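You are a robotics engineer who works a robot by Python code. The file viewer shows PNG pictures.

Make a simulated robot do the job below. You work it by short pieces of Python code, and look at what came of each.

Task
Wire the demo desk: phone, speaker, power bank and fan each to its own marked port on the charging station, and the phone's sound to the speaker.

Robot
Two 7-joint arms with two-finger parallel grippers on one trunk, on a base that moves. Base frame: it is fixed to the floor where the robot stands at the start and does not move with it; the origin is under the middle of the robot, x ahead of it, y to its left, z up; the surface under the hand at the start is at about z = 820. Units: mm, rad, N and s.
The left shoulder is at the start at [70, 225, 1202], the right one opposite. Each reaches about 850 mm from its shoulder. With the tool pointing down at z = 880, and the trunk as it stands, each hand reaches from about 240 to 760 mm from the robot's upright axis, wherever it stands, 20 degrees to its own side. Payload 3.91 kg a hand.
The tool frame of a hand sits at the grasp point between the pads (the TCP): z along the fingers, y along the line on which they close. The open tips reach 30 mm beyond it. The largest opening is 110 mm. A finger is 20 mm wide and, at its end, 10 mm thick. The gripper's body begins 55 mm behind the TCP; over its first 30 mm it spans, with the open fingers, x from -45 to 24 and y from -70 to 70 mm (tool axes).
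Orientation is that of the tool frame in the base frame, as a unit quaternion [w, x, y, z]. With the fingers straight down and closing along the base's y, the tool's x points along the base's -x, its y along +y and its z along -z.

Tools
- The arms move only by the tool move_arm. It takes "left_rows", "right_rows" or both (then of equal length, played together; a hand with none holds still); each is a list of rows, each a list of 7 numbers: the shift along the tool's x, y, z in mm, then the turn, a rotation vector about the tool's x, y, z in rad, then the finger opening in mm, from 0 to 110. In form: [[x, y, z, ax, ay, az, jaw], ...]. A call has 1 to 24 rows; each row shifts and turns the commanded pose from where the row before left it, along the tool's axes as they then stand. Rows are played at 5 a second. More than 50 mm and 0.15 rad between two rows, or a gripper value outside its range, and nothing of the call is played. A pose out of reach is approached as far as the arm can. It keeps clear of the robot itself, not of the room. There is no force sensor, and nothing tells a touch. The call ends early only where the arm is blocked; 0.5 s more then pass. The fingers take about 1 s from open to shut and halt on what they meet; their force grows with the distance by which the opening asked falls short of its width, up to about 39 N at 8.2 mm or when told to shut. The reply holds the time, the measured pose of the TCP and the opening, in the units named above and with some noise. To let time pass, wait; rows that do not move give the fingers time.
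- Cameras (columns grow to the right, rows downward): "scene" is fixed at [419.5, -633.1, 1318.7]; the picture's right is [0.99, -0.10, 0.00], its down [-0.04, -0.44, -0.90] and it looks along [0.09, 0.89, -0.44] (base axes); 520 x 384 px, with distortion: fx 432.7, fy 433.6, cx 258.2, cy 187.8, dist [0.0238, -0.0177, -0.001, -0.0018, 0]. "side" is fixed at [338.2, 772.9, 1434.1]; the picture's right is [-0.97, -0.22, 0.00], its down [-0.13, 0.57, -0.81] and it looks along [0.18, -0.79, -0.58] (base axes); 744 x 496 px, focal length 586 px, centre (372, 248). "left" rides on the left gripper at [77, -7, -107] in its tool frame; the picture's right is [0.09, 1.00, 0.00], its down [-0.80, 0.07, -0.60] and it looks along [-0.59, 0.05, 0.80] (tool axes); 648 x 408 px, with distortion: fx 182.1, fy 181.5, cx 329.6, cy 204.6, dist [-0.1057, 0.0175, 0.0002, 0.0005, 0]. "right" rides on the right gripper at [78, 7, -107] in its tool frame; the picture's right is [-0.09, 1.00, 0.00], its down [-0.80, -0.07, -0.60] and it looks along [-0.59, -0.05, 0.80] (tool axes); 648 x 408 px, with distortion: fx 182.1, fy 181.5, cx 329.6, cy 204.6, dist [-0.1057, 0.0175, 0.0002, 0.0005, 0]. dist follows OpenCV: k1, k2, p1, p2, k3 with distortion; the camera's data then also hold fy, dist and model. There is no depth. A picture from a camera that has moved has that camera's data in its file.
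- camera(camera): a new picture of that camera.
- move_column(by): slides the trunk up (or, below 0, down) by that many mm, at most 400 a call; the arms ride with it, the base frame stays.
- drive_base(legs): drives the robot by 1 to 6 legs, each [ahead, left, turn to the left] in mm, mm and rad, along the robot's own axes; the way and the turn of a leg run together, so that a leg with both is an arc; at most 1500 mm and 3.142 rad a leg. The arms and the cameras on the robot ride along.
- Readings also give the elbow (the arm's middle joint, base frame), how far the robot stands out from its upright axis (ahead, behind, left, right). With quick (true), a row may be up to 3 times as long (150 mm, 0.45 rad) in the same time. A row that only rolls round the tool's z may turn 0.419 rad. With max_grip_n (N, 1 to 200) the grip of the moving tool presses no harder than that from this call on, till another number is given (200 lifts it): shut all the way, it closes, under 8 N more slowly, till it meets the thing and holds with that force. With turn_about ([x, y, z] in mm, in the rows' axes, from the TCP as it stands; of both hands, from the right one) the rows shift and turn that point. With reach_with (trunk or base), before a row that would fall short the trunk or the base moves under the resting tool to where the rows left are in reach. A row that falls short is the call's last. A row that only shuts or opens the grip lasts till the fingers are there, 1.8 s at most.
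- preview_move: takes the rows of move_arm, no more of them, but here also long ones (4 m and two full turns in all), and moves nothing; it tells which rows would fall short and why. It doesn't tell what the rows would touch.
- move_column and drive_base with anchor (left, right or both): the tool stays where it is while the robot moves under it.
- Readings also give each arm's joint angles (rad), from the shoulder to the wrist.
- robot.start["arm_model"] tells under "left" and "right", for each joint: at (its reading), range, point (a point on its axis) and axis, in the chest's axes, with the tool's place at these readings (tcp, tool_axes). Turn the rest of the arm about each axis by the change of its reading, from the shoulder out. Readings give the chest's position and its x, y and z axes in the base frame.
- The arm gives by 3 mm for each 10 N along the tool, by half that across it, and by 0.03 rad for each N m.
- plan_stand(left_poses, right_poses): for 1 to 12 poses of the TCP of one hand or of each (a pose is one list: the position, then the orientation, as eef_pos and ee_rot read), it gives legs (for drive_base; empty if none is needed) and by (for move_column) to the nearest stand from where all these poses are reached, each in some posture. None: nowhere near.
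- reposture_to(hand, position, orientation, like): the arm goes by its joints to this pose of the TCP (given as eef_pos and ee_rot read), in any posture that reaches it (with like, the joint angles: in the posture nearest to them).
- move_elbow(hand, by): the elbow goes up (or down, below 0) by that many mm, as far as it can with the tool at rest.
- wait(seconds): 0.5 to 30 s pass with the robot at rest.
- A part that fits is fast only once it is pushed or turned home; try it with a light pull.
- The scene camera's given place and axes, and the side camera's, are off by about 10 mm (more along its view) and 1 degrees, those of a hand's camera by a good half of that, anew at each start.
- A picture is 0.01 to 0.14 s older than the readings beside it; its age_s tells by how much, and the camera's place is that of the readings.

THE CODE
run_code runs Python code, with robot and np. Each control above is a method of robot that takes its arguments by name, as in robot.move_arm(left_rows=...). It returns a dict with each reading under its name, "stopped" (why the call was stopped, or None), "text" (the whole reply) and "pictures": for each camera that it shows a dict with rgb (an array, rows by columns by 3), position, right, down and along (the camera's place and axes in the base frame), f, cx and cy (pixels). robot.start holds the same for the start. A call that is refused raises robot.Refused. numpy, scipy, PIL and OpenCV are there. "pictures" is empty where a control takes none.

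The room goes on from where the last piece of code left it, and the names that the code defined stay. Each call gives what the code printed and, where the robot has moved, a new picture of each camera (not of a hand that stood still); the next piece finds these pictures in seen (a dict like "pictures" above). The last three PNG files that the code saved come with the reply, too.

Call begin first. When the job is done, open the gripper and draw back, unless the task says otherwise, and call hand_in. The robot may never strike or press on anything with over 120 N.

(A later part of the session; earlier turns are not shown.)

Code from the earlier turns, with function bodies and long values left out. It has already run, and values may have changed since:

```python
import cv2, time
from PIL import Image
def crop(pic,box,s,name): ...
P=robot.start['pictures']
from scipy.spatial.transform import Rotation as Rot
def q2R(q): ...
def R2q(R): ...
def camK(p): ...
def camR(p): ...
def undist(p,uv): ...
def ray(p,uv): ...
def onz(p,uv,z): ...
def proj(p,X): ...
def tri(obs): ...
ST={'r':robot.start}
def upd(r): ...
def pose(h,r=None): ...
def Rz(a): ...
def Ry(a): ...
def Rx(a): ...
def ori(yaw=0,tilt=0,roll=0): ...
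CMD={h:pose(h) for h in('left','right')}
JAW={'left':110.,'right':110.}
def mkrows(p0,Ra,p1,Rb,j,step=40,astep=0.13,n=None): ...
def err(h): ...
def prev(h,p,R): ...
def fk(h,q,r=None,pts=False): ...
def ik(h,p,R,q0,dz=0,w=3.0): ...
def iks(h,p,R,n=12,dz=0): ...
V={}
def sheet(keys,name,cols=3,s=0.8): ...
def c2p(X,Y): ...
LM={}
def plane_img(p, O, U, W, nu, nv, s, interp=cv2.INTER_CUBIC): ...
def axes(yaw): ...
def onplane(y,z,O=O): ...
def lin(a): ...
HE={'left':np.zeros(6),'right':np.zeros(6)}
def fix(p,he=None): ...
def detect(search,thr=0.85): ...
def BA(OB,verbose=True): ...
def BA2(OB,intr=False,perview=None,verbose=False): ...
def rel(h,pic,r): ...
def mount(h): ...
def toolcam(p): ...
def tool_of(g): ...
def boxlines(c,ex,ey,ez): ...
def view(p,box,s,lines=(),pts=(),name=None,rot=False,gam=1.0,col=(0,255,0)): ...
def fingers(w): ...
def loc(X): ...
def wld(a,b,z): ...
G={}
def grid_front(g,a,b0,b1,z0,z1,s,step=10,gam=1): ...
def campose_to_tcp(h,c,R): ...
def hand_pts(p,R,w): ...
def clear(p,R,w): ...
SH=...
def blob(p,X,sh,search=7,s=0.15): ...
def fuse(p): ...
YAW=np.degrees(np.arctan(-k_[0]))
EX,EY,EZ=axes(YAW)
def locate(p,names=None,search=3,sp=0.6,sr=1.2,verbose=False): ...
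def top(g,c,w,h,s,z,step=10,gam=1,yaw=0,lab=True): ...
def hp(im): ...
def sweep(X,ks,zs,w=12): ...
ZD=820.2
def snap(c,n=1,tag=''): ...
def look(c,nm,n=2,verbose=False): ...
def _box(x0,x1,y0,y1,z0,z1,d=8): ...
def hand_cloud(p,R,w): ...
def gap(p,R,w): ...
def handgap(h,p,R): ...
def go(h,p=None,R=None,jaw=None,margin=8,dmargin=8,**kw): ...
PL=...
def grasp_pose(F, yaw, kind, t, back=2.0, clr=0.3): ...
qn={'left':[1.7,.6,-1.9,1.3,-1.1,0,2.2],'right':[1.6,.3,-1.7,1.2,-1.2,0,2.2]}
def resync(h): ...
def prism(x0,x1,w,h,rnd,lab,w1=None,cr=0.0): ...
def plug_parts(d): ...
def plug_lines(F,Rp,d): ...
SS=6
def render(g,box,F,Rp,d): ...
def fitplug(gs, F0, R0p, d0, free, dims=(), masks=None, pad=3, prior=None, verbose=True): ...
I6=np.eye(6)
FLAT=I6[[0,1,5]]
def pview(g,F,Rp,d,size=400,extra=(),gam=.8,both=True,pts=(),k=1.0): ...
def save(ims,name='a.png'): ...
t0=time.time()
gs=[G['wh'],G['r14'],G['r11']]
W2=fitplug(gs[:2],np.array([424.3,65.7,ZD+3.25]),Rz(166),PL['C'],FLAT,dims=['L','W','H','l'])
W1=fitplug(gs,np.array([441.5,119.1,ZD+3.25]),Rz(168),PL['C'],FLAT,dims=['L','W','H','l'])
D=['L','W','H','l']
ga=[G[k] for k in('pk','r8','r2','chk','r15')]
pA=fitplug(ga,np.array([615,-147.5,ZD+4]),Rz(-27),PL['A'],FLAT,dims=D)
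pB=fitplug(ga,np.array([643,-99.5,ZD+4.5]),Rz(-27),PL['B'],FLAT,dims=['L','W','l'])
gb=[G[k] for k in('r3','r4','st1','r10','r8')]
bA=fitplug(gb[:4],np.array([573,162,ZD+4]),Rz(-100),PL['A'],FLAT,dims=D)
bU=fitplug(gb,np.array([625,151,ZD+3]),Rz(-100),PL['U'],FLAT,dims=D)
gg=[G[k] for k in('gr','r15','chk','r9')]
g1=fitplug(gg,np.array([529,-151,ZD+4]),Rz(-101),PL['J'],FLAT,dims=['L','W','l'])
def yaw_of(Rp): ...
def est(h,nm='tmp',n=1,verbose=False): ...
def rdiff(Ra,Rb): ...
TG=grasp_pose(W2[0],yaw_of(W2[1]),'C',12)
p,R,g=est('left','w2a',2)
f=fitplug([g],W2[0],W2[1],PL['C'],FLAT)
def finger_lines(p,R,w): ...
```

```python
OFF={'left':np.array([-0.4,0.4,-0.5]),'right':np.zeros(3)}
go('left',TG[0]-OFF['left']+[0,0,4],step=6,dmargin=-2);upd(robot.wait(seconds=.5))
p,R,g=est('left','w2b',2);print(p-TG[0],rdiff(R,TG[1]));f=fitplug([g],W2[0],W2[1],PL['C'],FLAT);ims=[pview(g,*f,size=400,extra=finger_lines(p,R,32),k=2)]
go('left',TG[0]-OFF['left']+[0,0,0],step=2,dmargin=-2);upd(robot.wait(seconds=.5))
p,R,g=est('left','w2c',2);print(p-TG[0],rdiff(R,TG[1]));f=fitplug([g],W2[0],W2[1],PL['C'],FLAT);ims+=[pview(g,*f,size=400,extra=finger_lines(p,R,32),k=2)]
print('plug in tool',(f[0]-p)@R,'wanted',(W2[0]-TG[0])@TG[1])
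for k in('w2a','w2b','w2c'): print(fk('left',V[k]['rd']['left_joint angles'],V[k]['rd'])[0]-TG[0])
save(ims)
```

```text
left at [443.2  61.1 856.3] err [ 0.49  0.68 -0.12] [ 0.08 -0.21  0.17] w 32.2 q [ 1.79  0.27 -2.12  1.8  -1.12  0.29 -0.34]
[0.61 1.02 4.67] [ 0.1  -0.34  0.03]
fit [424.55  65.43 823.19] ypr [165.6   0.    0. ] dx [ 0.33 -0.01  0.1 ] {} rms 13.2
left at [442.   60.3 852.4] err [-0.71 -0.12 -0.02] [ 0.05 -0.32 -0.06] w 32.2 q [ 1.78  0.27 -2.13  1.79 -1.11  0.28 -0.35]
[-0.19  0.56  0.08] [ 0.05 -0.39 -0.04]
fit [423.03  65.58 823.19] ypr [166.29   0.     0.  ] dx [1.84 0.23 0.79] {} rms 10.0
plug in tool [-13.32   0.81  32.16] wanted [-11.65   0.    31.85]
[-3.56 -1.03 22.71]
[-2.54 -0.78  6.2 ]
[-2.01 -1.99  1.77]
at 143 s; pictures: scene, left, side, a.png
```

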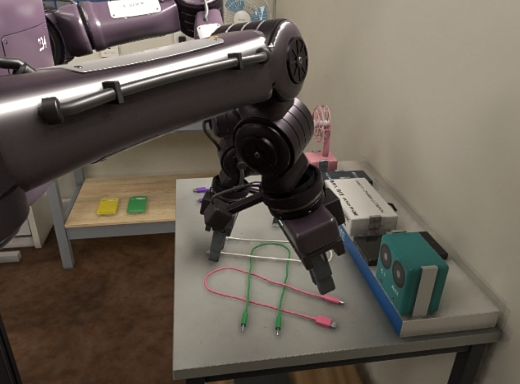

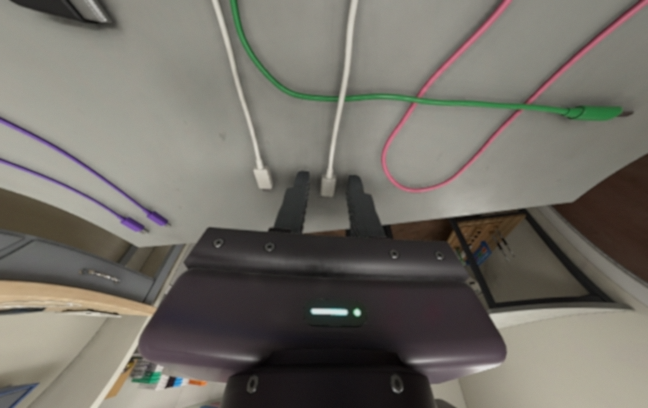

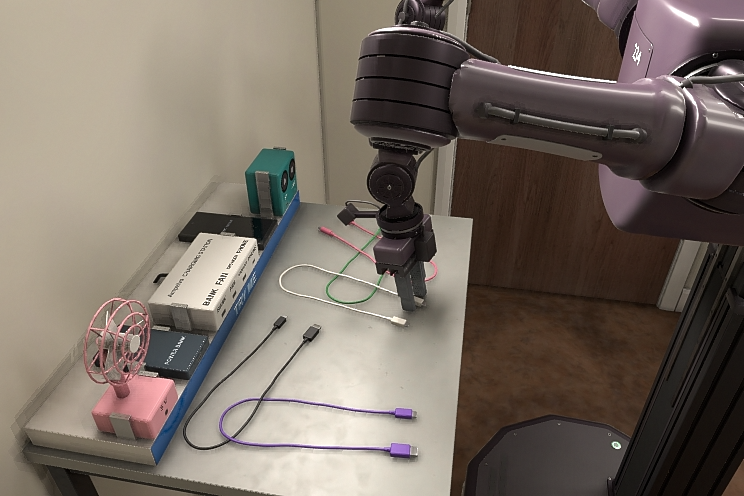

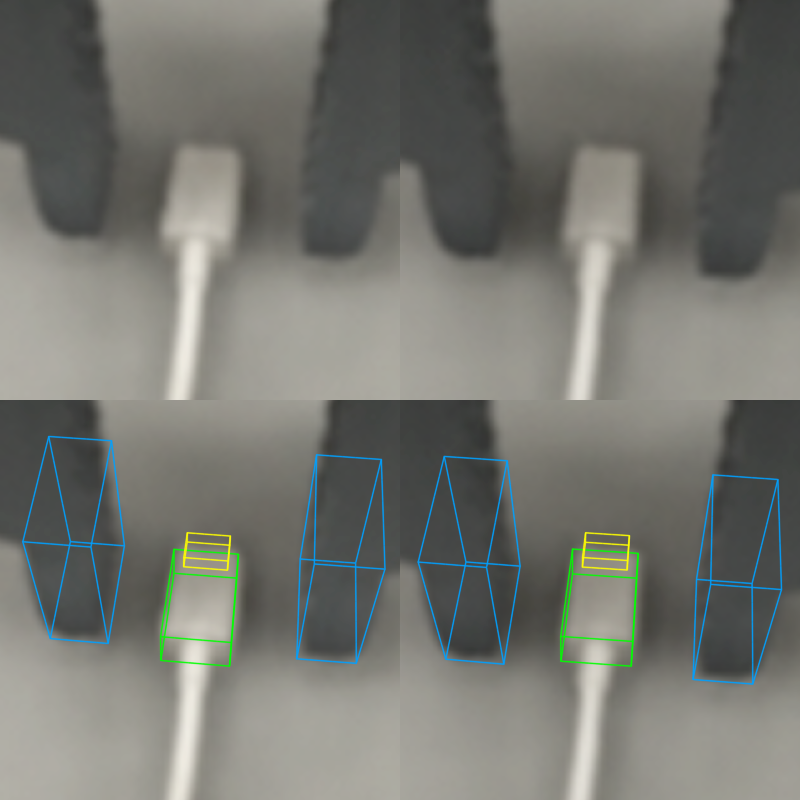

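```python
def grip(h,w,**kw):
    JAW[h]=w;r=upd(robot.move_arm(**{h+'_rows':[[0,0,0,0,0,0,float(w)]]},**kw));r=upd(robot.wait(seconds=.5));print('width',r[h+'_width'],r['stopped']);return r
grip('left',16);grip('left',0,max_grip_n=200)
look('left','w2d',2)
go('left',CMD['left'][0]+[0,0,25],step=6,dmargin=-2);upd(robot.wait(seconds=.5))
look('left','w2e',2)
def inhand(k,box=(305,160,355,215),s=10,gam=.7,lines=()): return view(toolcam(V[k]),box,s,lines,rot=True,gam=gam)
save([inhand(k) for k in('w2c','w2d','w2e')])
```

```text
width 16.6 None
width 10.8 None
left at [444.3  60.7 876. ] err [ 1.59  0.28 -1.42] [ 0.28 -0.35  0.03] w 10.8 q [ 1.83  0.28 -2.1   1.81 -1.15  0.33 -0.34]
at 148 s; pictures: scene, left, side, a.png
```

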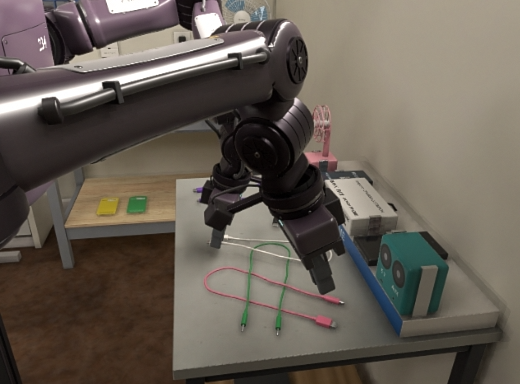

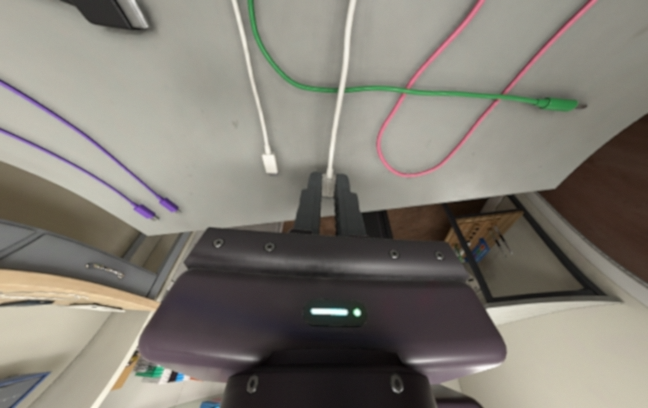

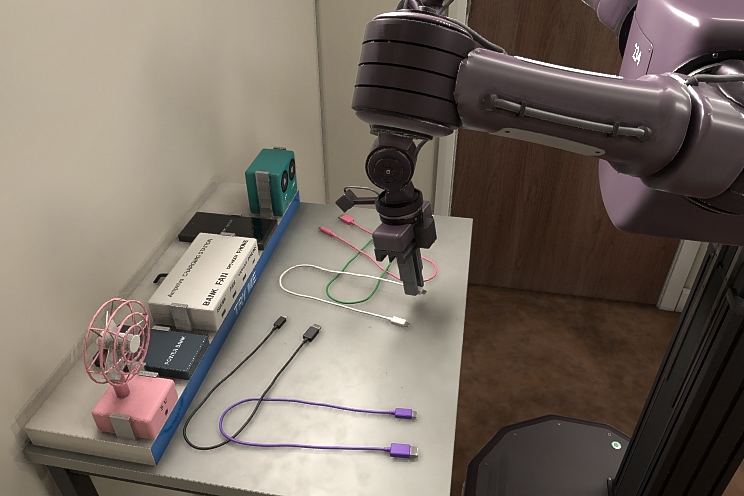

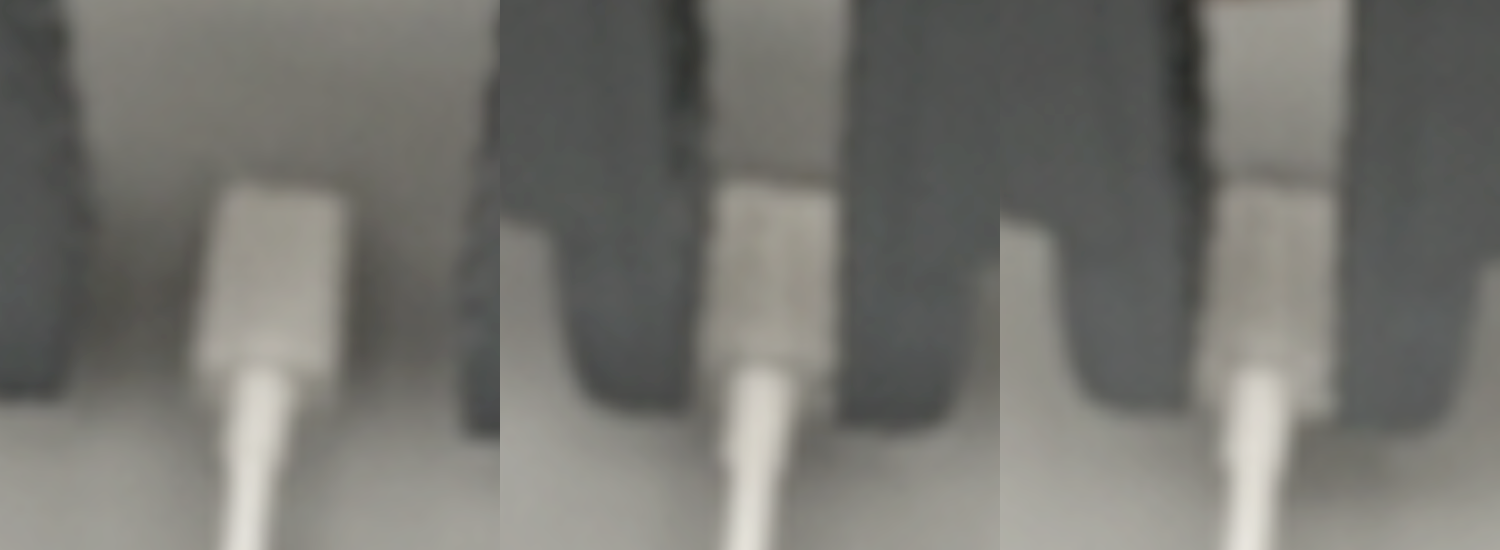

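```python
go('left',[455,40,920],ori(-165,12),step=20,astep=.1)
go('left',[500,20,935],ori(-95,12),step=20,astep=.1)
go('left',[560,50,930],ori(-40,12),step=20,astep=.1)
go('left',[620,75,910],ori(YAW,12),step=20,astep=.1)
upd(robot.wait(seconds=.5));look('left','w2f',2,True)
save([inhand(k) for k in('w2e','w2f')])
```

```text
left at [456.6  40.9 920.2] err [1.6 0.9 0.2] [0.07 0.17 0.12] w 10.8 q [ 1.83  0.36 -1.96  1.81 -1.2   0.38  0.13]
left at [501.8  19.3 933.8] err [ 1.8 -0.7 -1.2] [ 0.14 -0.01  0.28] w 10.8 q [ 1.73  0.46 -1.78  1.8  -1.2   0.16  1.28]
left at [560.1  50.9 929.2] err [ 0.1  0.9 -0.8] [-0.09 -0.42  0.27] w 10.8 q [ 1.64  0.48 -1.72  1.71 -1.26 -0.07  2.09]
left at [622.2  75.1 908.5] err [ 2.2  0.1 -1.5] [ 0.28  0.06 -0.07] w 10.8 q [ 1.64  0.36 -1.77  1.44 -1.32 -0.11  2.7 ]
['stB', 'stF', 'sp5', 'spA', 'fan', 'cL', 'cR'] [-0.04 -0.8  -0.77 -0.14  0.04  0.01] maxres 2.9
at 157 s; pictures: scene, left, side, a.png
```

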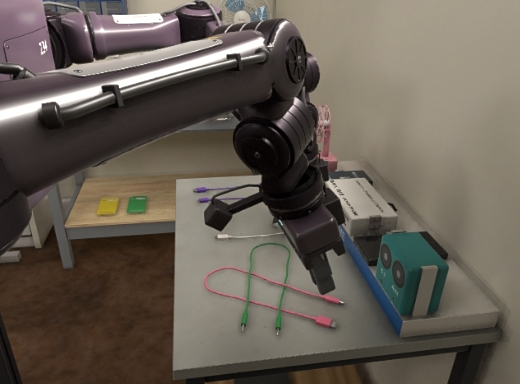

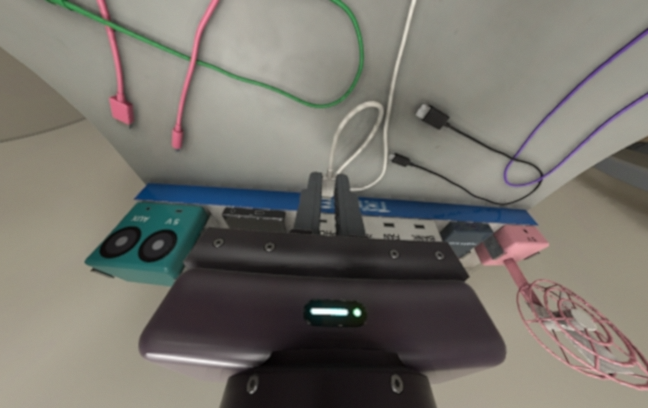

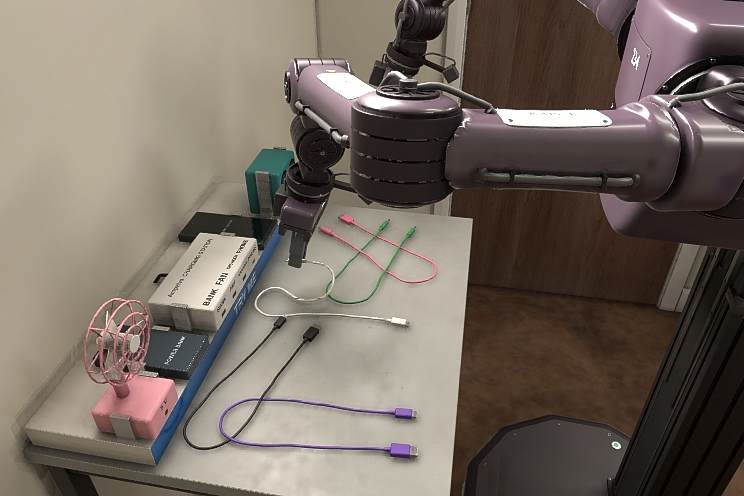

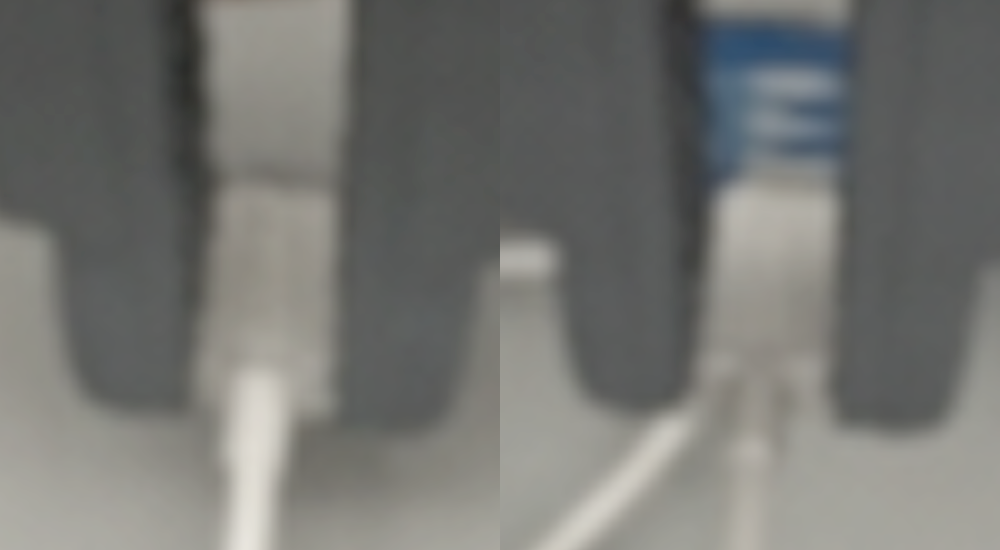

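```python
PH={'F':np.array([-13.0,0,32.1]),'R':ori(0,12).T,'k':'C','h':'left'}
def tool_for(port,a=0,b=0,z=0):
    # pose of the tool that puts the plug body's front at desk offset (a,b,z) from the port
    R=Rz(YAW)@PH['R'].T;return LM[port]+a*EX+b*EY+z*EZ-R@PH['F'],R
def plug_now(g):
    p,R=tool_of(g);return p+R@PH['F'],R@PH['R']
def state(port,nm='tmp',n=2,verbose=False):
    g=look(PH['h'],nm,n,verbose);F,Rp=plug_now(g);tip=F+Rp[:,0]*PL[PH['k']]['l']
    e=loc(tip)-loc(LM[port]);ang=Rot.from_matrix(Rz(YAW).T@Rp).as_rotvec()*57.3
    return e,ang,g
p,R=tool_for('stP',-17)
go('left',p+[-10,0,0],R,step=10,margin=3);go('left',p,R,step=5,margin=3);upd(robot.wait(seconds=.5))
print(state('stP','w2g',2,True)[:2])
for c,R in [(wld(-105,-205,930),ori(20,55)),(wld(-120,-205,925),ori(25,45)),(wld(-135,-200,925),ori(20,35))]:
    p=campose_to_tcp('right',c,R);print(p,{k:round(v) for k,v in gap(p,R,10).items() if v<30},round(handgap('right',p,R)),prev('right',p,R))
def portlines(n,col=(255,0,255)):
    w,h,_=SH[n]
    if SH[n][2]==0: w-=.9;h-=.9
    return [(a,b,col) for a,b in boxlines(LM[n],EX*0,EY*w/2,EZ*h/2)]
g=G['w2g'];save([pview(g,*plug_now(g),PL['C'],size=600,extra=portlines('stP'),k=1.6)])
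```

```text
left at [653.4  77.1 896.5] err [-0.29  0.56 -1.14] [ 0.28 -0.05 -0.07] w 10.6 q [ 1.62  0.29 -1.78  1.26 -1.28 -0.08  2.58]
left at [663.3  77.2 896.6] err [-0.39  0.66 -1.04] [ 0.28 -0.05 -0.07] w 10.6 q [ 1.61  0.27 -1.79  1.2  -1.28 -0.07  2.55]
['stB', 'stF', 'stP', 'sp5', 'spA', 'fan', 'cL', 'cR'] [-0.75  0.23  0.37 -0.84  0.25  0.64] maxres 2.3
(array([-9.2 ,  0.07, -0.54]), array([ 0.34, -0.13, -0.03]))
[739.93 -50.95 932.67] {'speaker': -7} 3 every row is in reach
[719.53 -40.65 903.04] {'riser': 18, 'speaker': -1, 'phone': 3} 2 every row is in reach
[702.55 -50.07 879.07] {'riser': -8, 'speaker': -3, 'phone': -7, 'desk': 29} 2 every row is in reach
at 160 s; pictures: scene, left, side, a.png
```

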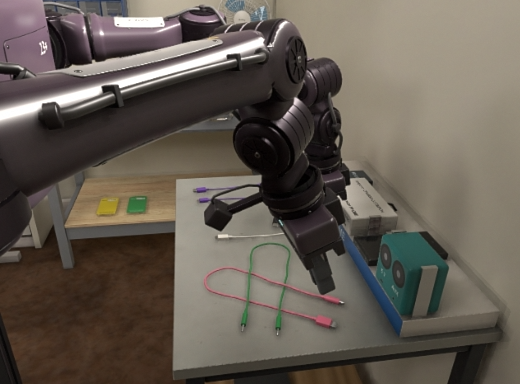

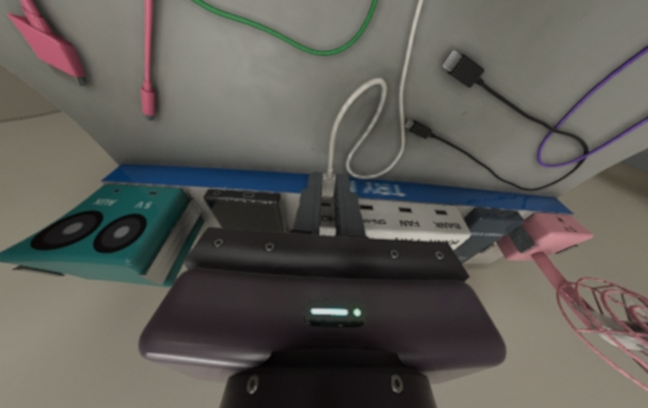

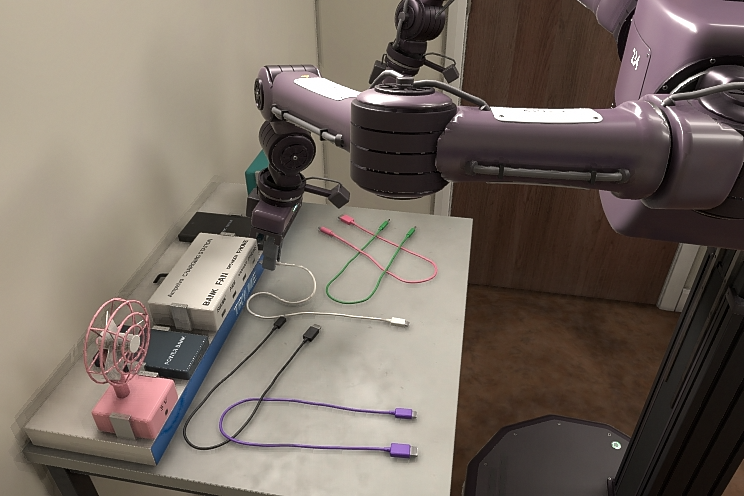

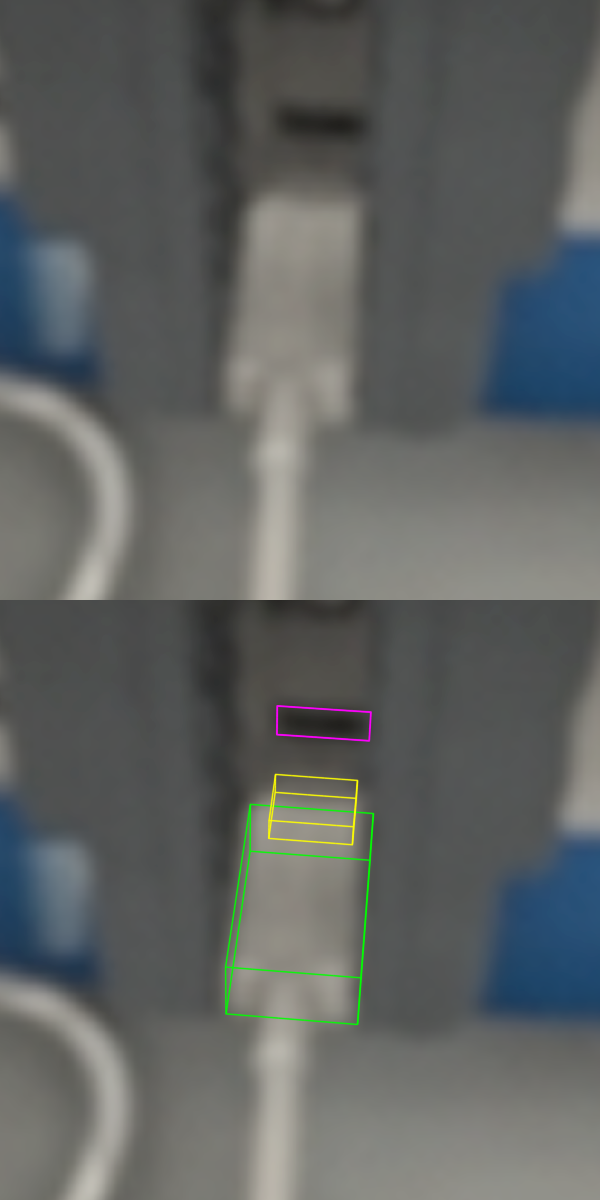

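```python
from scipy.spatial import cKDTree
def vcam(h,p,R):
    t,Rm=mount(h);q=dict(P[h]);q['cam']=h;q['position']=p+R@t;q['right'],q['down'],q['along']=(R@Rm).T;return q
def free_px(u,v): return 22<u<626 and 18<v<330 and (v<160 or (v<228 and(u<280 or u>380)) or u<130 or u>520)
def find_obs(oh,hp,hR,tip,pdir,maxback=0.1,n=2500,seed=0,w=12,cloud=None,mg=22):
    hh='left' if oh=='right' else 'right';rs=np.random.RandomState(seed)
    tree=cKDTree(hand_cloud(hp,hR,w));u=tip-vcam(hh,hp,hR)['position'];u/=np.linalg.norm(u);sgn=-1 if oh=='right' else 1
    def score(x):
        c=tip+x[:3];R=ori(*x[3:]);los=-x[:3]/np.linalg.norm(x[:3])
        if los@pdir>maxback or not(0<x[4]<72) or abs(x[5])>35: return -1
        p=campose_to_tcp(oh,c,R);g=vcam(oh,p,R);cc=(tip-c)@camR(g)
        if cc[2]<10 or np.hypot(*cc[:2])/cc[2]>1.75: return -1
        uv=proj(g,[tip,tip+u,tip+EZ,tip-pdir*25])
        if not(free_px(*uv[0]) and free_px(*uv[3])): return -1
        gp=gap(p,R,2)
        if min(gp.values())<14 or gp['desk']<22: return -1
        if tree.query(hand_cloud(p,R,2))[0].min()<mg: return -1
        return min(np.linalg.norm(uv[1]-uv[0]),np.linalg.norm(uv[2]-uv[0])*1.2)
    best=[]
    for i in range(n):
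        x=np.r_[rs.uniform(-170,60),sgn*rs.uniform(40,220),rs.uniform(-30,110),-sgn*rs.uniform(-30,120),rs.uniform(0,70),rs.uniform(-30,30)];s=score(x)
        if s>0: best.append((s,x))
    best.sort(key=lambda a:-a[0]);out=[]
    for s,x in best[:5]:
        for i in range(250):
            y=x+rs.randn(6)*np.r_[6,6,6,4,4,4]*rs.choice([1,.4]);t=score(y)
            if t>s: s,x=t,y
        R=ori(*x[3:]);p=campose_to_tcp(oh,tip+x[:3],R);q,e,m=ik(oh,p,R,qn[oh]);out.append((s,x,p,R,e,m));print(round(s,2),x,p,'ik',round(e,1),round(m,2))
    return out
t0=time.time()
p,R=tool_for('stP',-10);tip=LM['stP']-3*EX
o1=find_obs('right',p,R,tip,EX,maxback=0.6)
R=Rz(-40)@PH['R'].T;F=wld(-110,-30,885);p=F-R@PH['F']
o2=find_obs('right',p,R,F+axes(-40)[0]*6,axes(-40)[0]);print(time.time()-t0)
```

```text
1.42 [ -38.58 -208.77   78.02   30.01   62.66   -2.21] [784.5  -68.83 968.88] ik 0.0 0.9
0.83 [-104.02 -200.44   69.78   30.37   70.36   -6.75] [713.11 -58.42 979.78] ik 0.0 0.79
1.59 [-111.66 -190.4    53.98  123.14   49.71  -10.93] [518.38  12.8  914.69] ik 0.0 0.59
2.19 [ -58.4  -121.79   79.52   -8.69   15.09    8.14] [645.16 -55.16 875.12] ik 0.1 0.27
1.95 [ -56.17 -173.48   98.54   11.09    2.55   -5.32] [628.72 -95.66 874.31] ik 0.0 0.24
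2.19 [ -89.88 -184.24   84.32  111.35   69.87   -8.17] [ 459.13   25.47 1009.33] ik 0.0 0.63
2.01 [ -48.66 -104.29   95.15    1.95    3.42  -10.01] [636.51 -49.4  874.31] ik 0.1 0.16
2.14 [ -99.1  -187.41  105.12  108.53   71.43    3.78] [ 464.63   25.98 1031.97] ik 0.0 0.65
27.123833179473877
at 160 s; pictures: none, as the robot has not moved
```

```python
grip('right',2)
tip=LM['stP']-3*EX
R=ori(30,62.7,-2);p=campose_to_tcp('right',tip+[-52,-212,80],R);print(p,gap(p,R,2),handgap('right',p,R))
go('right',[640,-170,1020],ori(25,55))
go('right',p+[-60,-25,25],R,step=25)
go('right',p,R,step=15);upd(robot.wait(seconds=.5))
o=look('right','ob1',3,True)
e,ang,g=state('stP','w2h',2,True);print(e,ang)
F,Rp=plug_now(g)
save([pview(o,F,Rp,PL['C'],size=600,extra=portlines('stP')+finger_lines(*tool_of(g),10.7),k=1.4)])
```

```text
width 0.0 None
[771.12 -72.17 970.92] {'riser': np.float64(77.44910020381236), 'station': np.float64(117.92010766414282), 'speaker': np.float64(12.75261905125028), 'phone': np.float64(76.21629565609375), 'bank': np.float64(317.6403645110762), 'fanbase': np.float64(402.43861833437074), 'cage': np.float64(366.8845631056898), 'wall': np.float64(68.57875277881794), 'desk': np.float64(95.20332201750568)} 44.449456259464604
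right at [ 643.3 -169.5 1019.6] err [ 3.3  0.5 -0.4] [ 0.06 -0.01 -0.1 ] w 0.0 q [ 1.67  1.14 -1.78  2.04 -0.53 -0.39  1.83]
right at [712.1 -95.8 997.1] err [0.98 1.37 1.18] [ 0.16  0.11 -0.13] w 0.0 q [ 1.57  0.85 -1.82  1.77 -0.25 -0.39  1.68]
right at [773.3 -71.5 969.8] err [ 2.18  0.67 -1.12] [ 0.16  0.11 -0.13] w 0.0 q [ 1.51  0.64 -1.82  1.47 -0.2  -0.29  1.67]
['stF', 'stS', 'stP', 'cL'] [-0.88  0.09 -0.03 -0.3  -0.55  0.37] maxres 1.8
['stB', 'stF', 'stP', 'sp5', 'spA', 'fan', 'cL', 'cR'] [-0.55 -0.02  0.17 -0.84 -0.32  0.15] maxres 6.7
[-9.15  0.61 -0.85] [ 0.28 -0.13 -0.04]
at 167 s; pictures: scene, right, side, a.png
```

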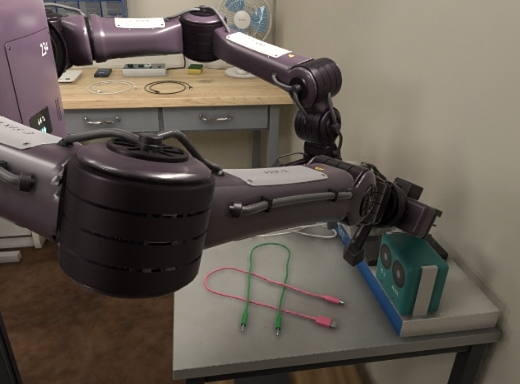

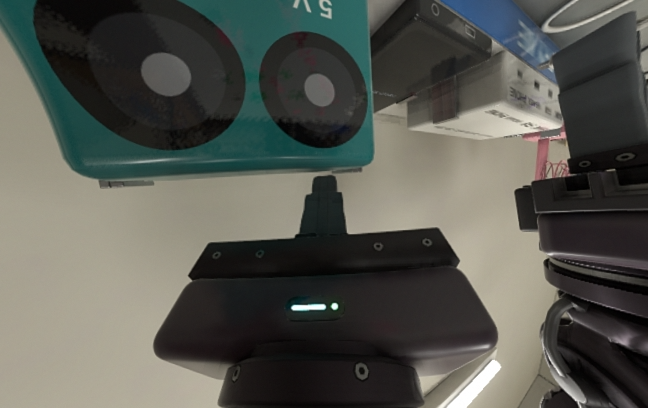

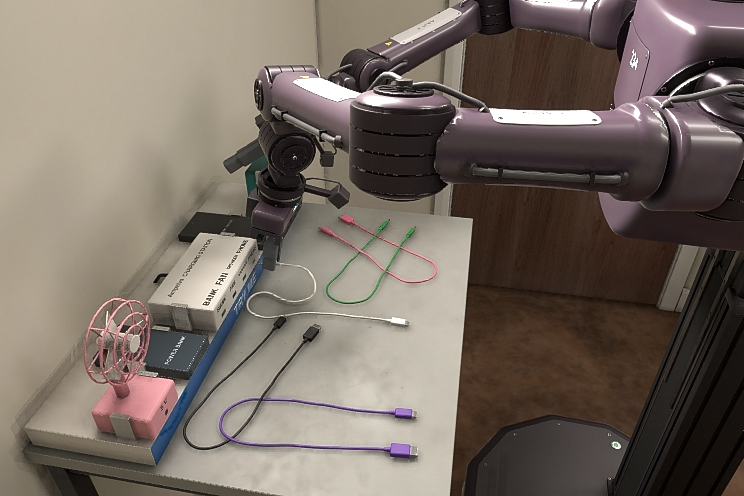

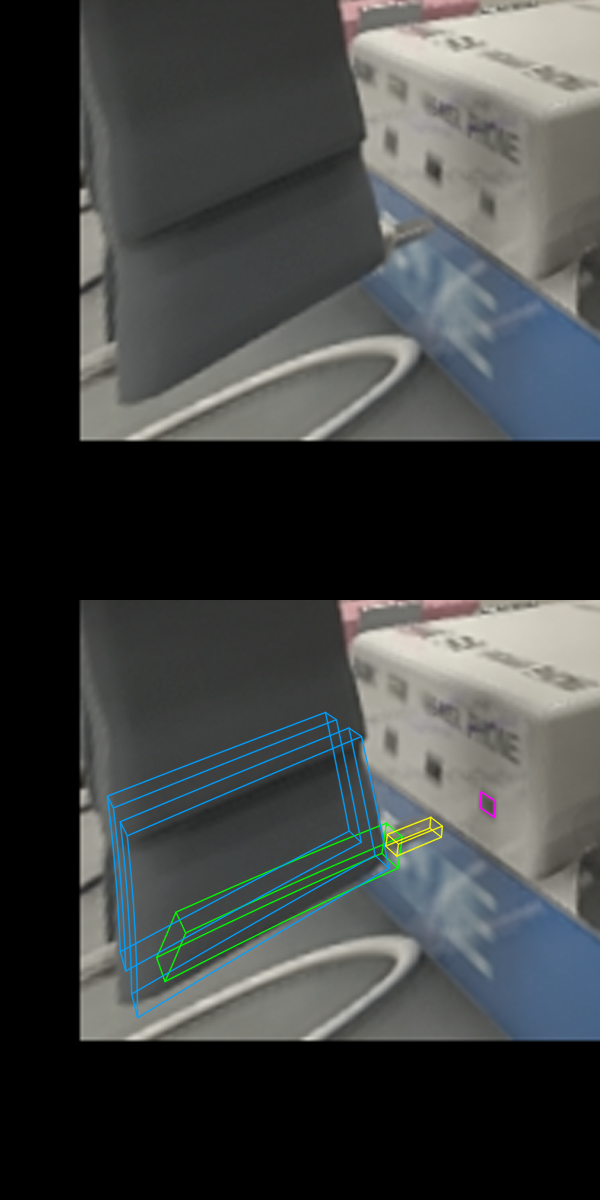

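```python
def sideview(o,port,a0=-24,a1=8,dz=9,s=0.04,b=0,gam=.8,plug=None):
    nu=int((a1-a0)/s);nv=int(2*dz/s);C=LM[port]+EX*(a0+a1)/2+EY*b
    im=plane_img(o,C,EX,-EZ,nu,nv,s);im=np.ascontiguousarray((255*(im/255.)**gam).astype(np.uint8));raw=im.copy()
    def px(X):
        v=X-o['position'];Y=o['position']+v*((C-o['position'])@EY)/(v@EY);return ((Y-C)@EX/s+(nu-1)/2,-(Y-C)@EZ/s+(nv-1)/2)
    L=portlines(port)+([l if len(l)>2 else(*l,(0,255,0)) for l in plug_lines(*plug)] if plug else[])
    for a,c,col in L: cv2.line(im,tuple(int(round(x)) for x in px(a)),tuple(int(round(x)) for x in px(c)),col,1,cv2.LINE_AA)
    for m in(im,raw):
        for a in range(int(a0),int(a1)+1,2):
            u=int((a-(a0+a1)/2)/s+(nu-1)/2);cv2.line(m,(u,0),(u,8),(255,255,0),1);cv2.putText(m,str(a),(u-10,20),0,.4,(255,255,0),1)
        for z in range(-int(dz),int(dz)+1,2):
            v=int(-z/s+(nv-1)/2);cv2.line(m,(0,v),(8,v),(255,255,0),1);cv2.putText(m,str(z),(10,v+4),0,.4,(255,255,0),1)
    return np.vstack([raw,im])
save([sideview(o,'stP',plug=(F,Rp,PL['C']))])
```

```text
at 167 s; pictures: a.png
```

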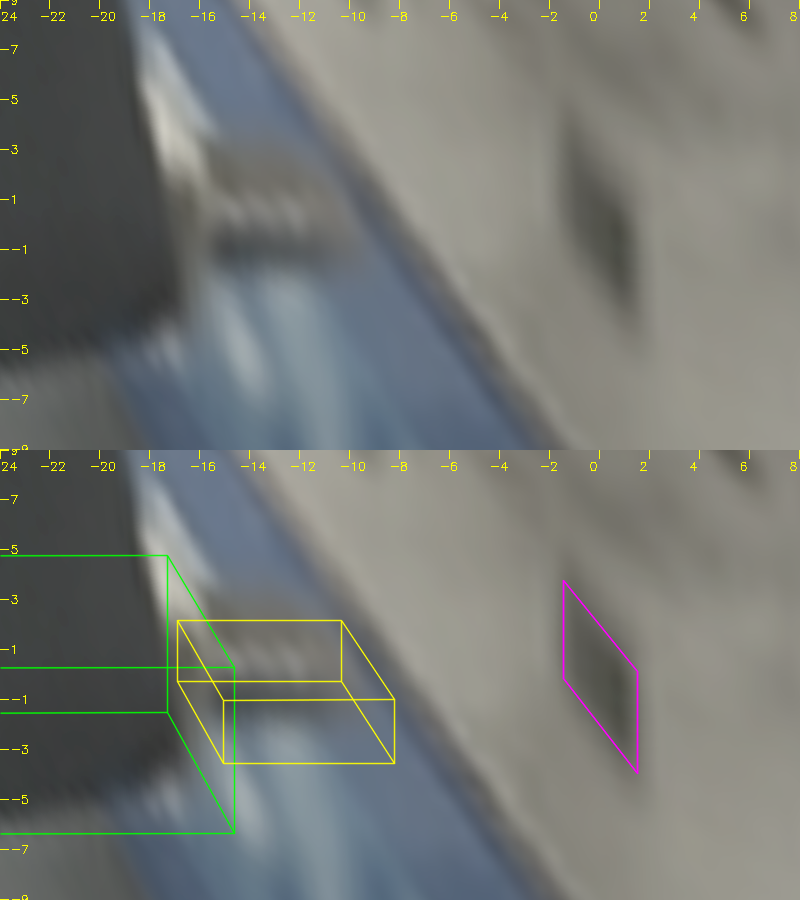

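```python
def adj(a=0,b=0,z=0): PH['F']=PH['F']+PH['R']@[a,b,z]
adj(-1.2,0.6,1.45)
def ownview(g,port,s=0.06,gam=.8,dz=None,a0=-36,a1=18):
    F,Rp=plug_now(g);d=PL[PH['k']];dz=(0 if d.get('rnd') else d['H']/2) if dz is None else dz
    C=F+Rp[:,2]*dz+Rp[:,0]*(a0+a1)/2;nu=int(26/s);nv=int((a1-a0)/s)
    im=plane_img(g,C,-Rp[:,1],-Rp[:,0],nu,nv,s).astype(float);lo,hi=np.percentile(im,[.5,99.5]);im=np.ascontiguousarray((255*np.clip((im-lo)/(hi-lo),0,1)**gam).astype(np.uint8));raw=im.copy()
    def px(X):
        v=X-g['position'];Y=g['position']+v*((C-g['position'])@Rp[:,2])/(v@Rp[:,2]);return (int(round(-(Y-C)@Rp[:,1]/s+(nu-1)/2)),int(round(-(Y-C)@Rp[:,0]/s+(nv-1)/2)))
    for l in plug_lines(F,Rp,d)+(portlines(port) if port else[])+[(F-Rp[:,0]*d['L'],F-Rp[:,0]*(d['L']+10),(255,0,0))]: cv2.line(im,px(l[0]),px(l[1]),l[2] if len(l)>2 else(0,255,0),1,cv2.LINE_AA)
    return np.hstack([raw,im])
def nudge(d,h=None,settle=0.5,**kw):
    h=h or PH['h'];r=go(h,CMD[h][0]+d[0]*EX+d[1]*EY+d[2]*EZ,margin=-8,verbose=False,**{'step':2,**kw});upd(robot.wait(seconds=settle));return r
def servo(port,a,n=6,tol=0.25,gain=0.7):
    for i in range(n):
        e,ang,g=state(port,n=1);print('tip',e,'ang',ang,len(g['nl']))
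        d=np.array([a,0,0])-e
        if np.abs(d[1:]).max()<tol and abs(d[0])<0.9: break
        if i<n-1: nudge(d*np.array([1 if abs(d[0])>2 else gain,gain,gain]))
    return e,g
e,g=servo('stP',-2.5)
o=look('right','ob2',3,True);F,Rp=plug_now(g)
save([sideview(o,'stP',plug=(F,Rp,PL['C'])),ownview(g,'stP')])
```

```text
tip [-10.35   1.22   0.59] ang [ 0.28 -0.12 -0.04] 8
tip [-2.53  0.54  0.02] ang [ 0.25 -0.13 -0.09] 8
tip [-2.47  0.63  0.08] ang [ 0.25 -0.15 -0.07] 8
tip [-2.71 -0.38 -0.53] ang [ 0.27 -0.09 -0.09] 8
tip [-2.1   0.17 -0.37] ang [ 0.26 -0.12 -0.08] 8
tip [-2.69 -0.24 -0.15] ang [ 0.27 -0.11 -0.07] 8
['cL'] [-0.92  0.12  0.05 -0.04 -0.18 -0.12] maxres 0.1
at 172 s; pictures: scene, left, side, a.png
```

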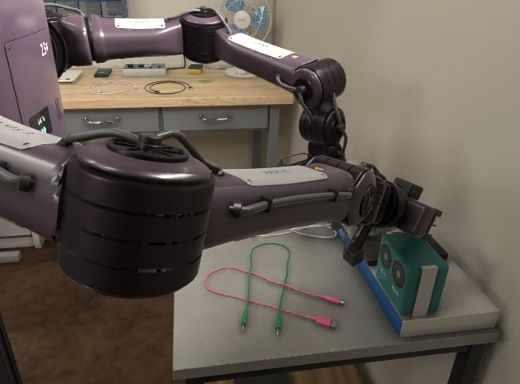

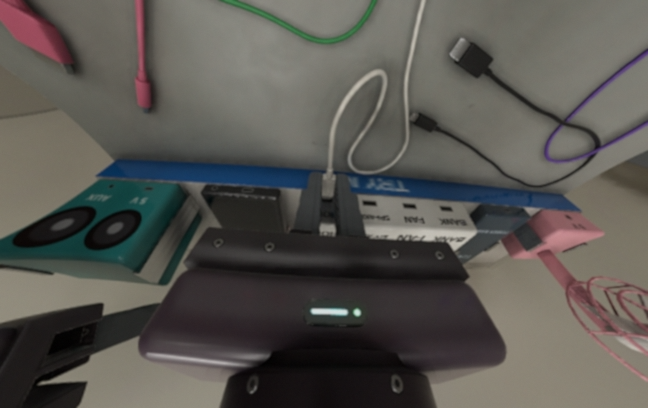

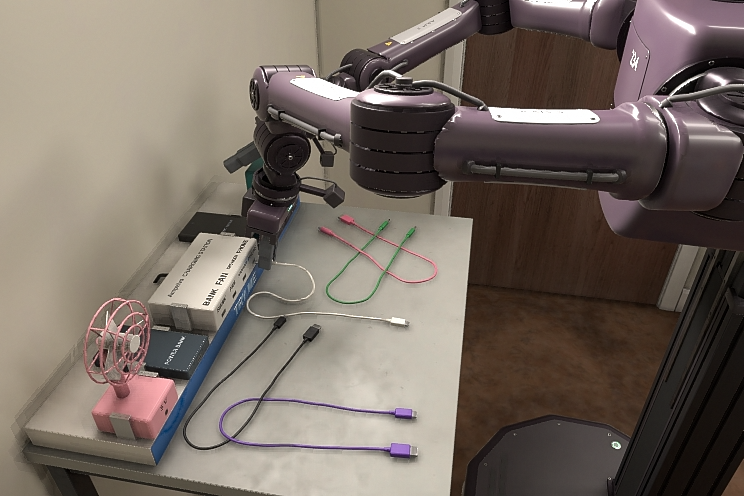

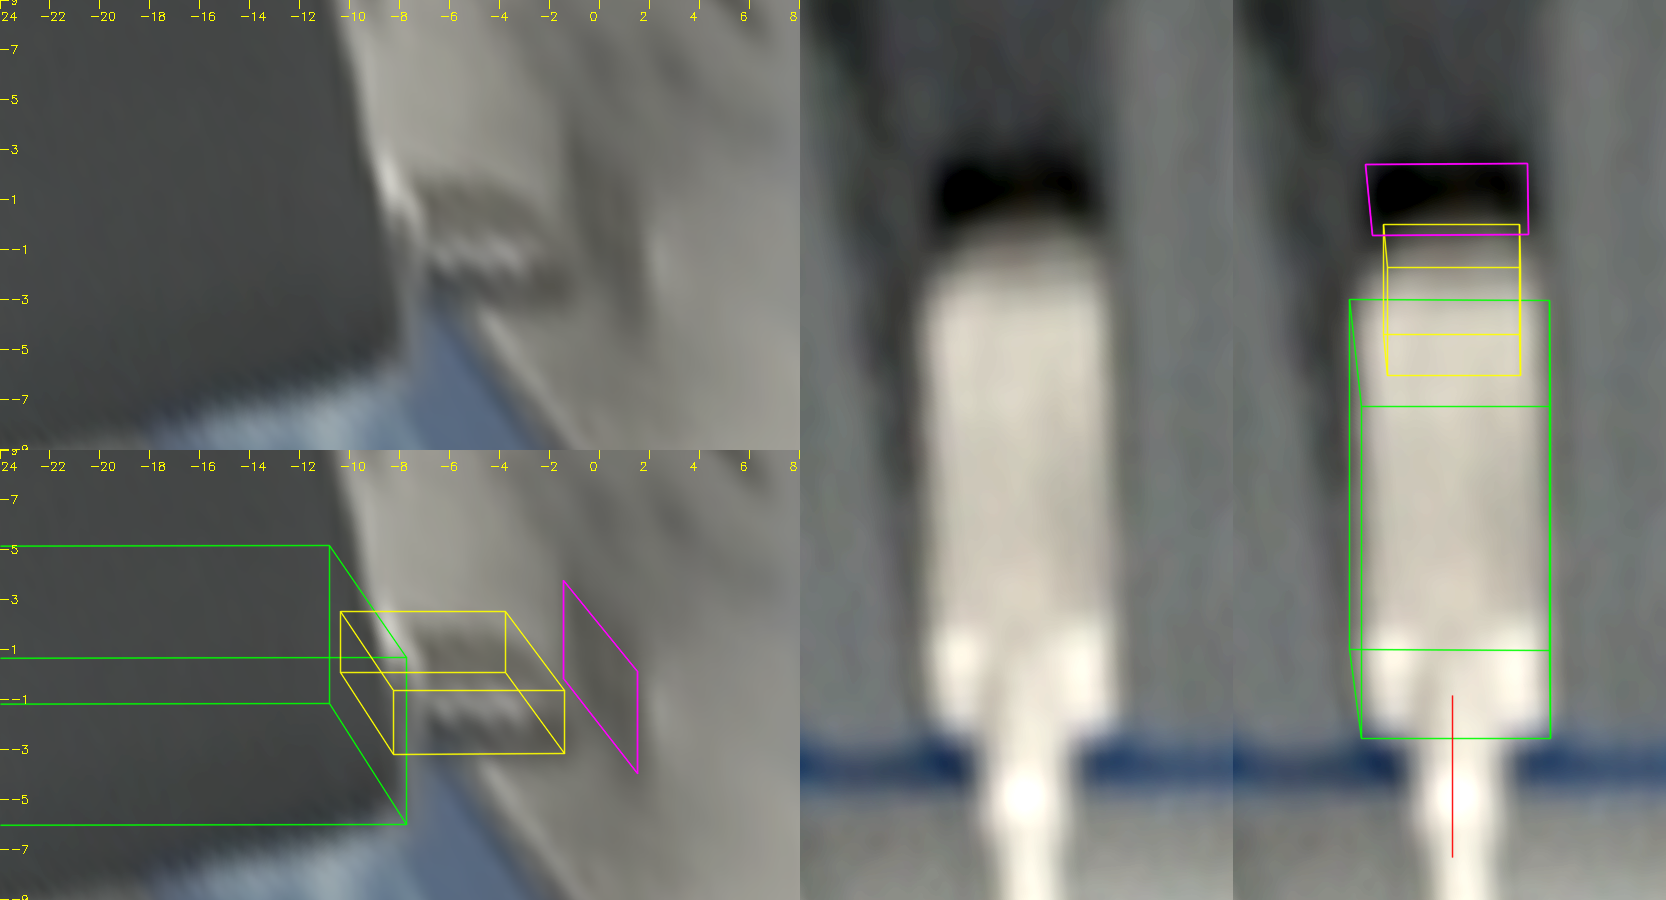

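```python
adj(0.3,-0.45,0)
e,g=servo('stP',-1.5,tol=.3)
def push(port,total,step=1.5,lag=2.2):
    e0=state(port,n=1)[0];c=0
    while c<total-1e-6:
        d=min(step,total-c);nudge([d,0,0]);c+=d
        e,ang,g=state(port,n=1);print('cmd',round(c,1),'tip',e,'lag',round(c-(e[0]-e0[0]),1),'ang',ang,'w',ST['r'][PH['h']+'_width'])
        if c-(e[0]-e0[0])>lag: break
    return e,g
e,g=push('stP',6)
o=look('right','ob3',3,True);F,Rp=plug_now(g)
save([sideview(o,'stP',plug=(F,Rp,PL['C'])),ownview(g,'stP')])
```

```text
tip [-2.39 -0.71 -0.13] ang [ 0.28 -0.1  -0.07] 8
tip [-1.81 -0.22  0.1 ] ang [ 0.27 -0.09 -0.07] 8
cmd 1.5 tip [-0.67 -0.66  0.37] lag 0.4 ang [ 0.28 -0.08 -0.06] w 10.6
cmd 3.0 tip [ 0.25 -0.7   0.42] lag 0.9 ang [ 0.29  0.04 -0.14] w 10.6
cmd 4.5 tip [ 1.05 -0.77  0.41] lag 1.6 ang [ 0.33  0.33 -0.19] w 10.6
cmd 6.0 tip [ 1.44 -0.76  0.43] lag 2.8 ang [ 0.37  0.46 -0.19] w 10.6
['cL'] [-1.17  0.07  0.   -0.02 -0.21 -0.14] maxres 0.1
at 177 s; pictures: scene, left, side, a.png
```

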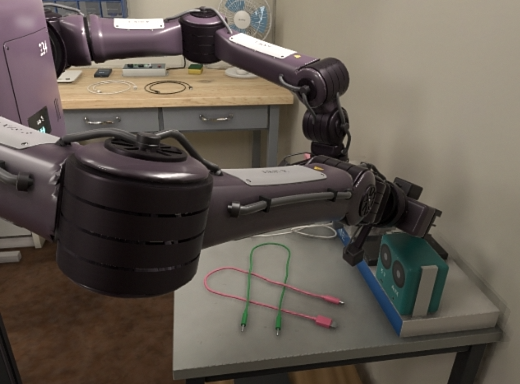

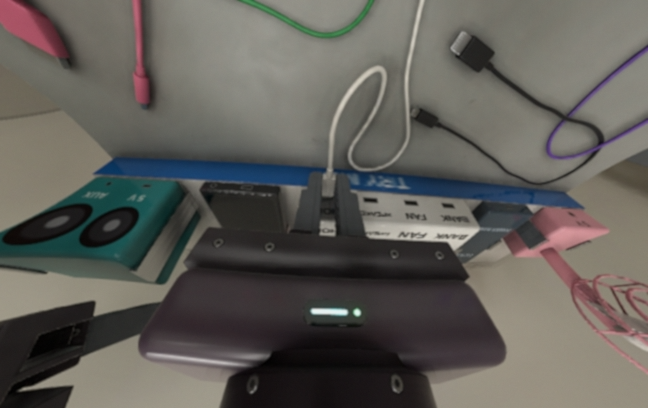

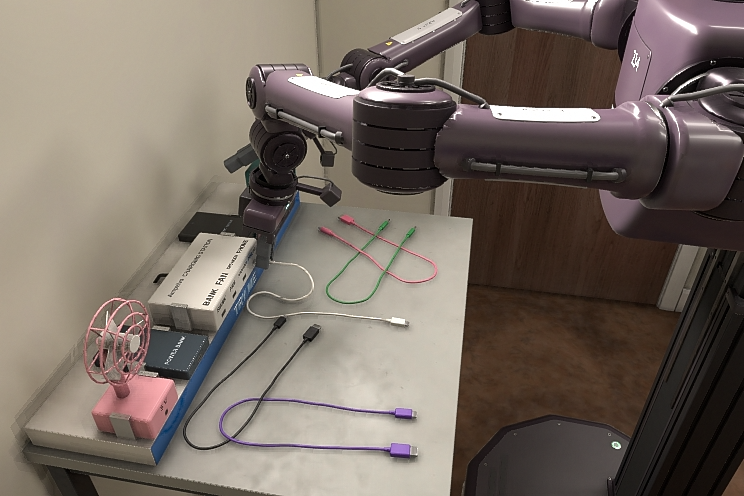

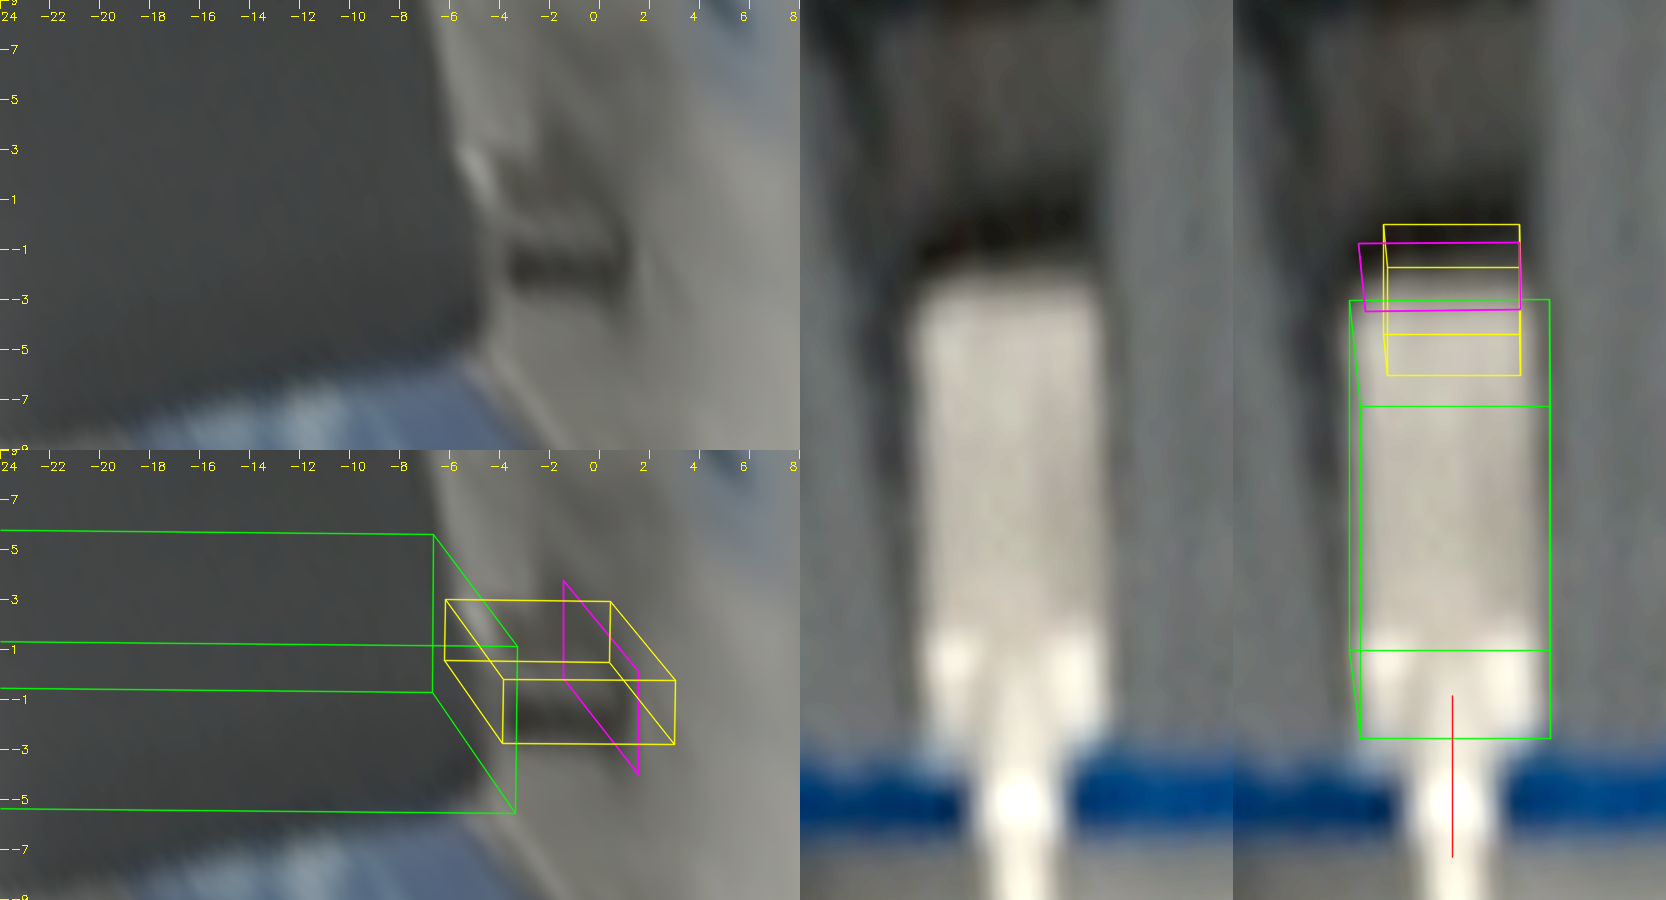

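```python
def rep(port,tag=''):
    e,ang,g=state(port,n=1);p,R=CMD[PH['h']];ce=loc(p+R@PH['F']+R@PH['R'][:,0]*PL[PH['k']]['l'])-loc(LM[port]);print(tag,'tip',e,'cmd',ce,'ang',ang,'w',ST['r'][PH['h']+'_width'],len(g['nl']));return e,g
rep('stP')
for d in [(0,1,0),(0,0,-1),(0,0.7,0),(1,0,0),(1,0,0)]:
    nudge(d);e,g=rep('stP',d)
o=look('right','ob3',3,True);F,Rp=plug_now(g)
save([sideview(o,'stP',plug=(F,Rp,PL['C'])),ownview(g,'stP')])
```

```text
tip [ 1.44 -0.77  0.45] cmd [ 3.15 -0.89  1.69] ang [ 0.38  0.46 -0.18] w 10.6 8
(0, 1, 0) tip [ 1.57 -0.74  0.41] cmd [3.15 0.11 1.69] ang [ 0.3   0.46 -0.27] w 10.6 8
(0, 0, -1) tip [ 1.55 -0.75  0.45] cmd [3.15 0.11 0.69] ang [ 0.1   0.38 -0.12] w 10.6 8
(0, 0.7, 0) tip [ 1.61 -0.67  0.41] cmd [3.15 0.81 0.69] ang [-0.09  0.24 -0.28] w 10.6 8
(1, 0, 0) tip [ 2.29 -0.37  0.39] cmd [4.15 0.81 0.69] ang [-0.06  0.38 -0.23] w 10.6 8
(1, 0, 0) tip [ 2.68 -0.15  0.35] cmd [5.15 0.81 0.69] ang [-0.03  0.68 -0.28] w 10.6 8
['cL'] [-1.11  0.09  0.02 -0.03 -0.21 -0.14] maxres 0.1
at 181 s; pictures: scene, side, a.png
```

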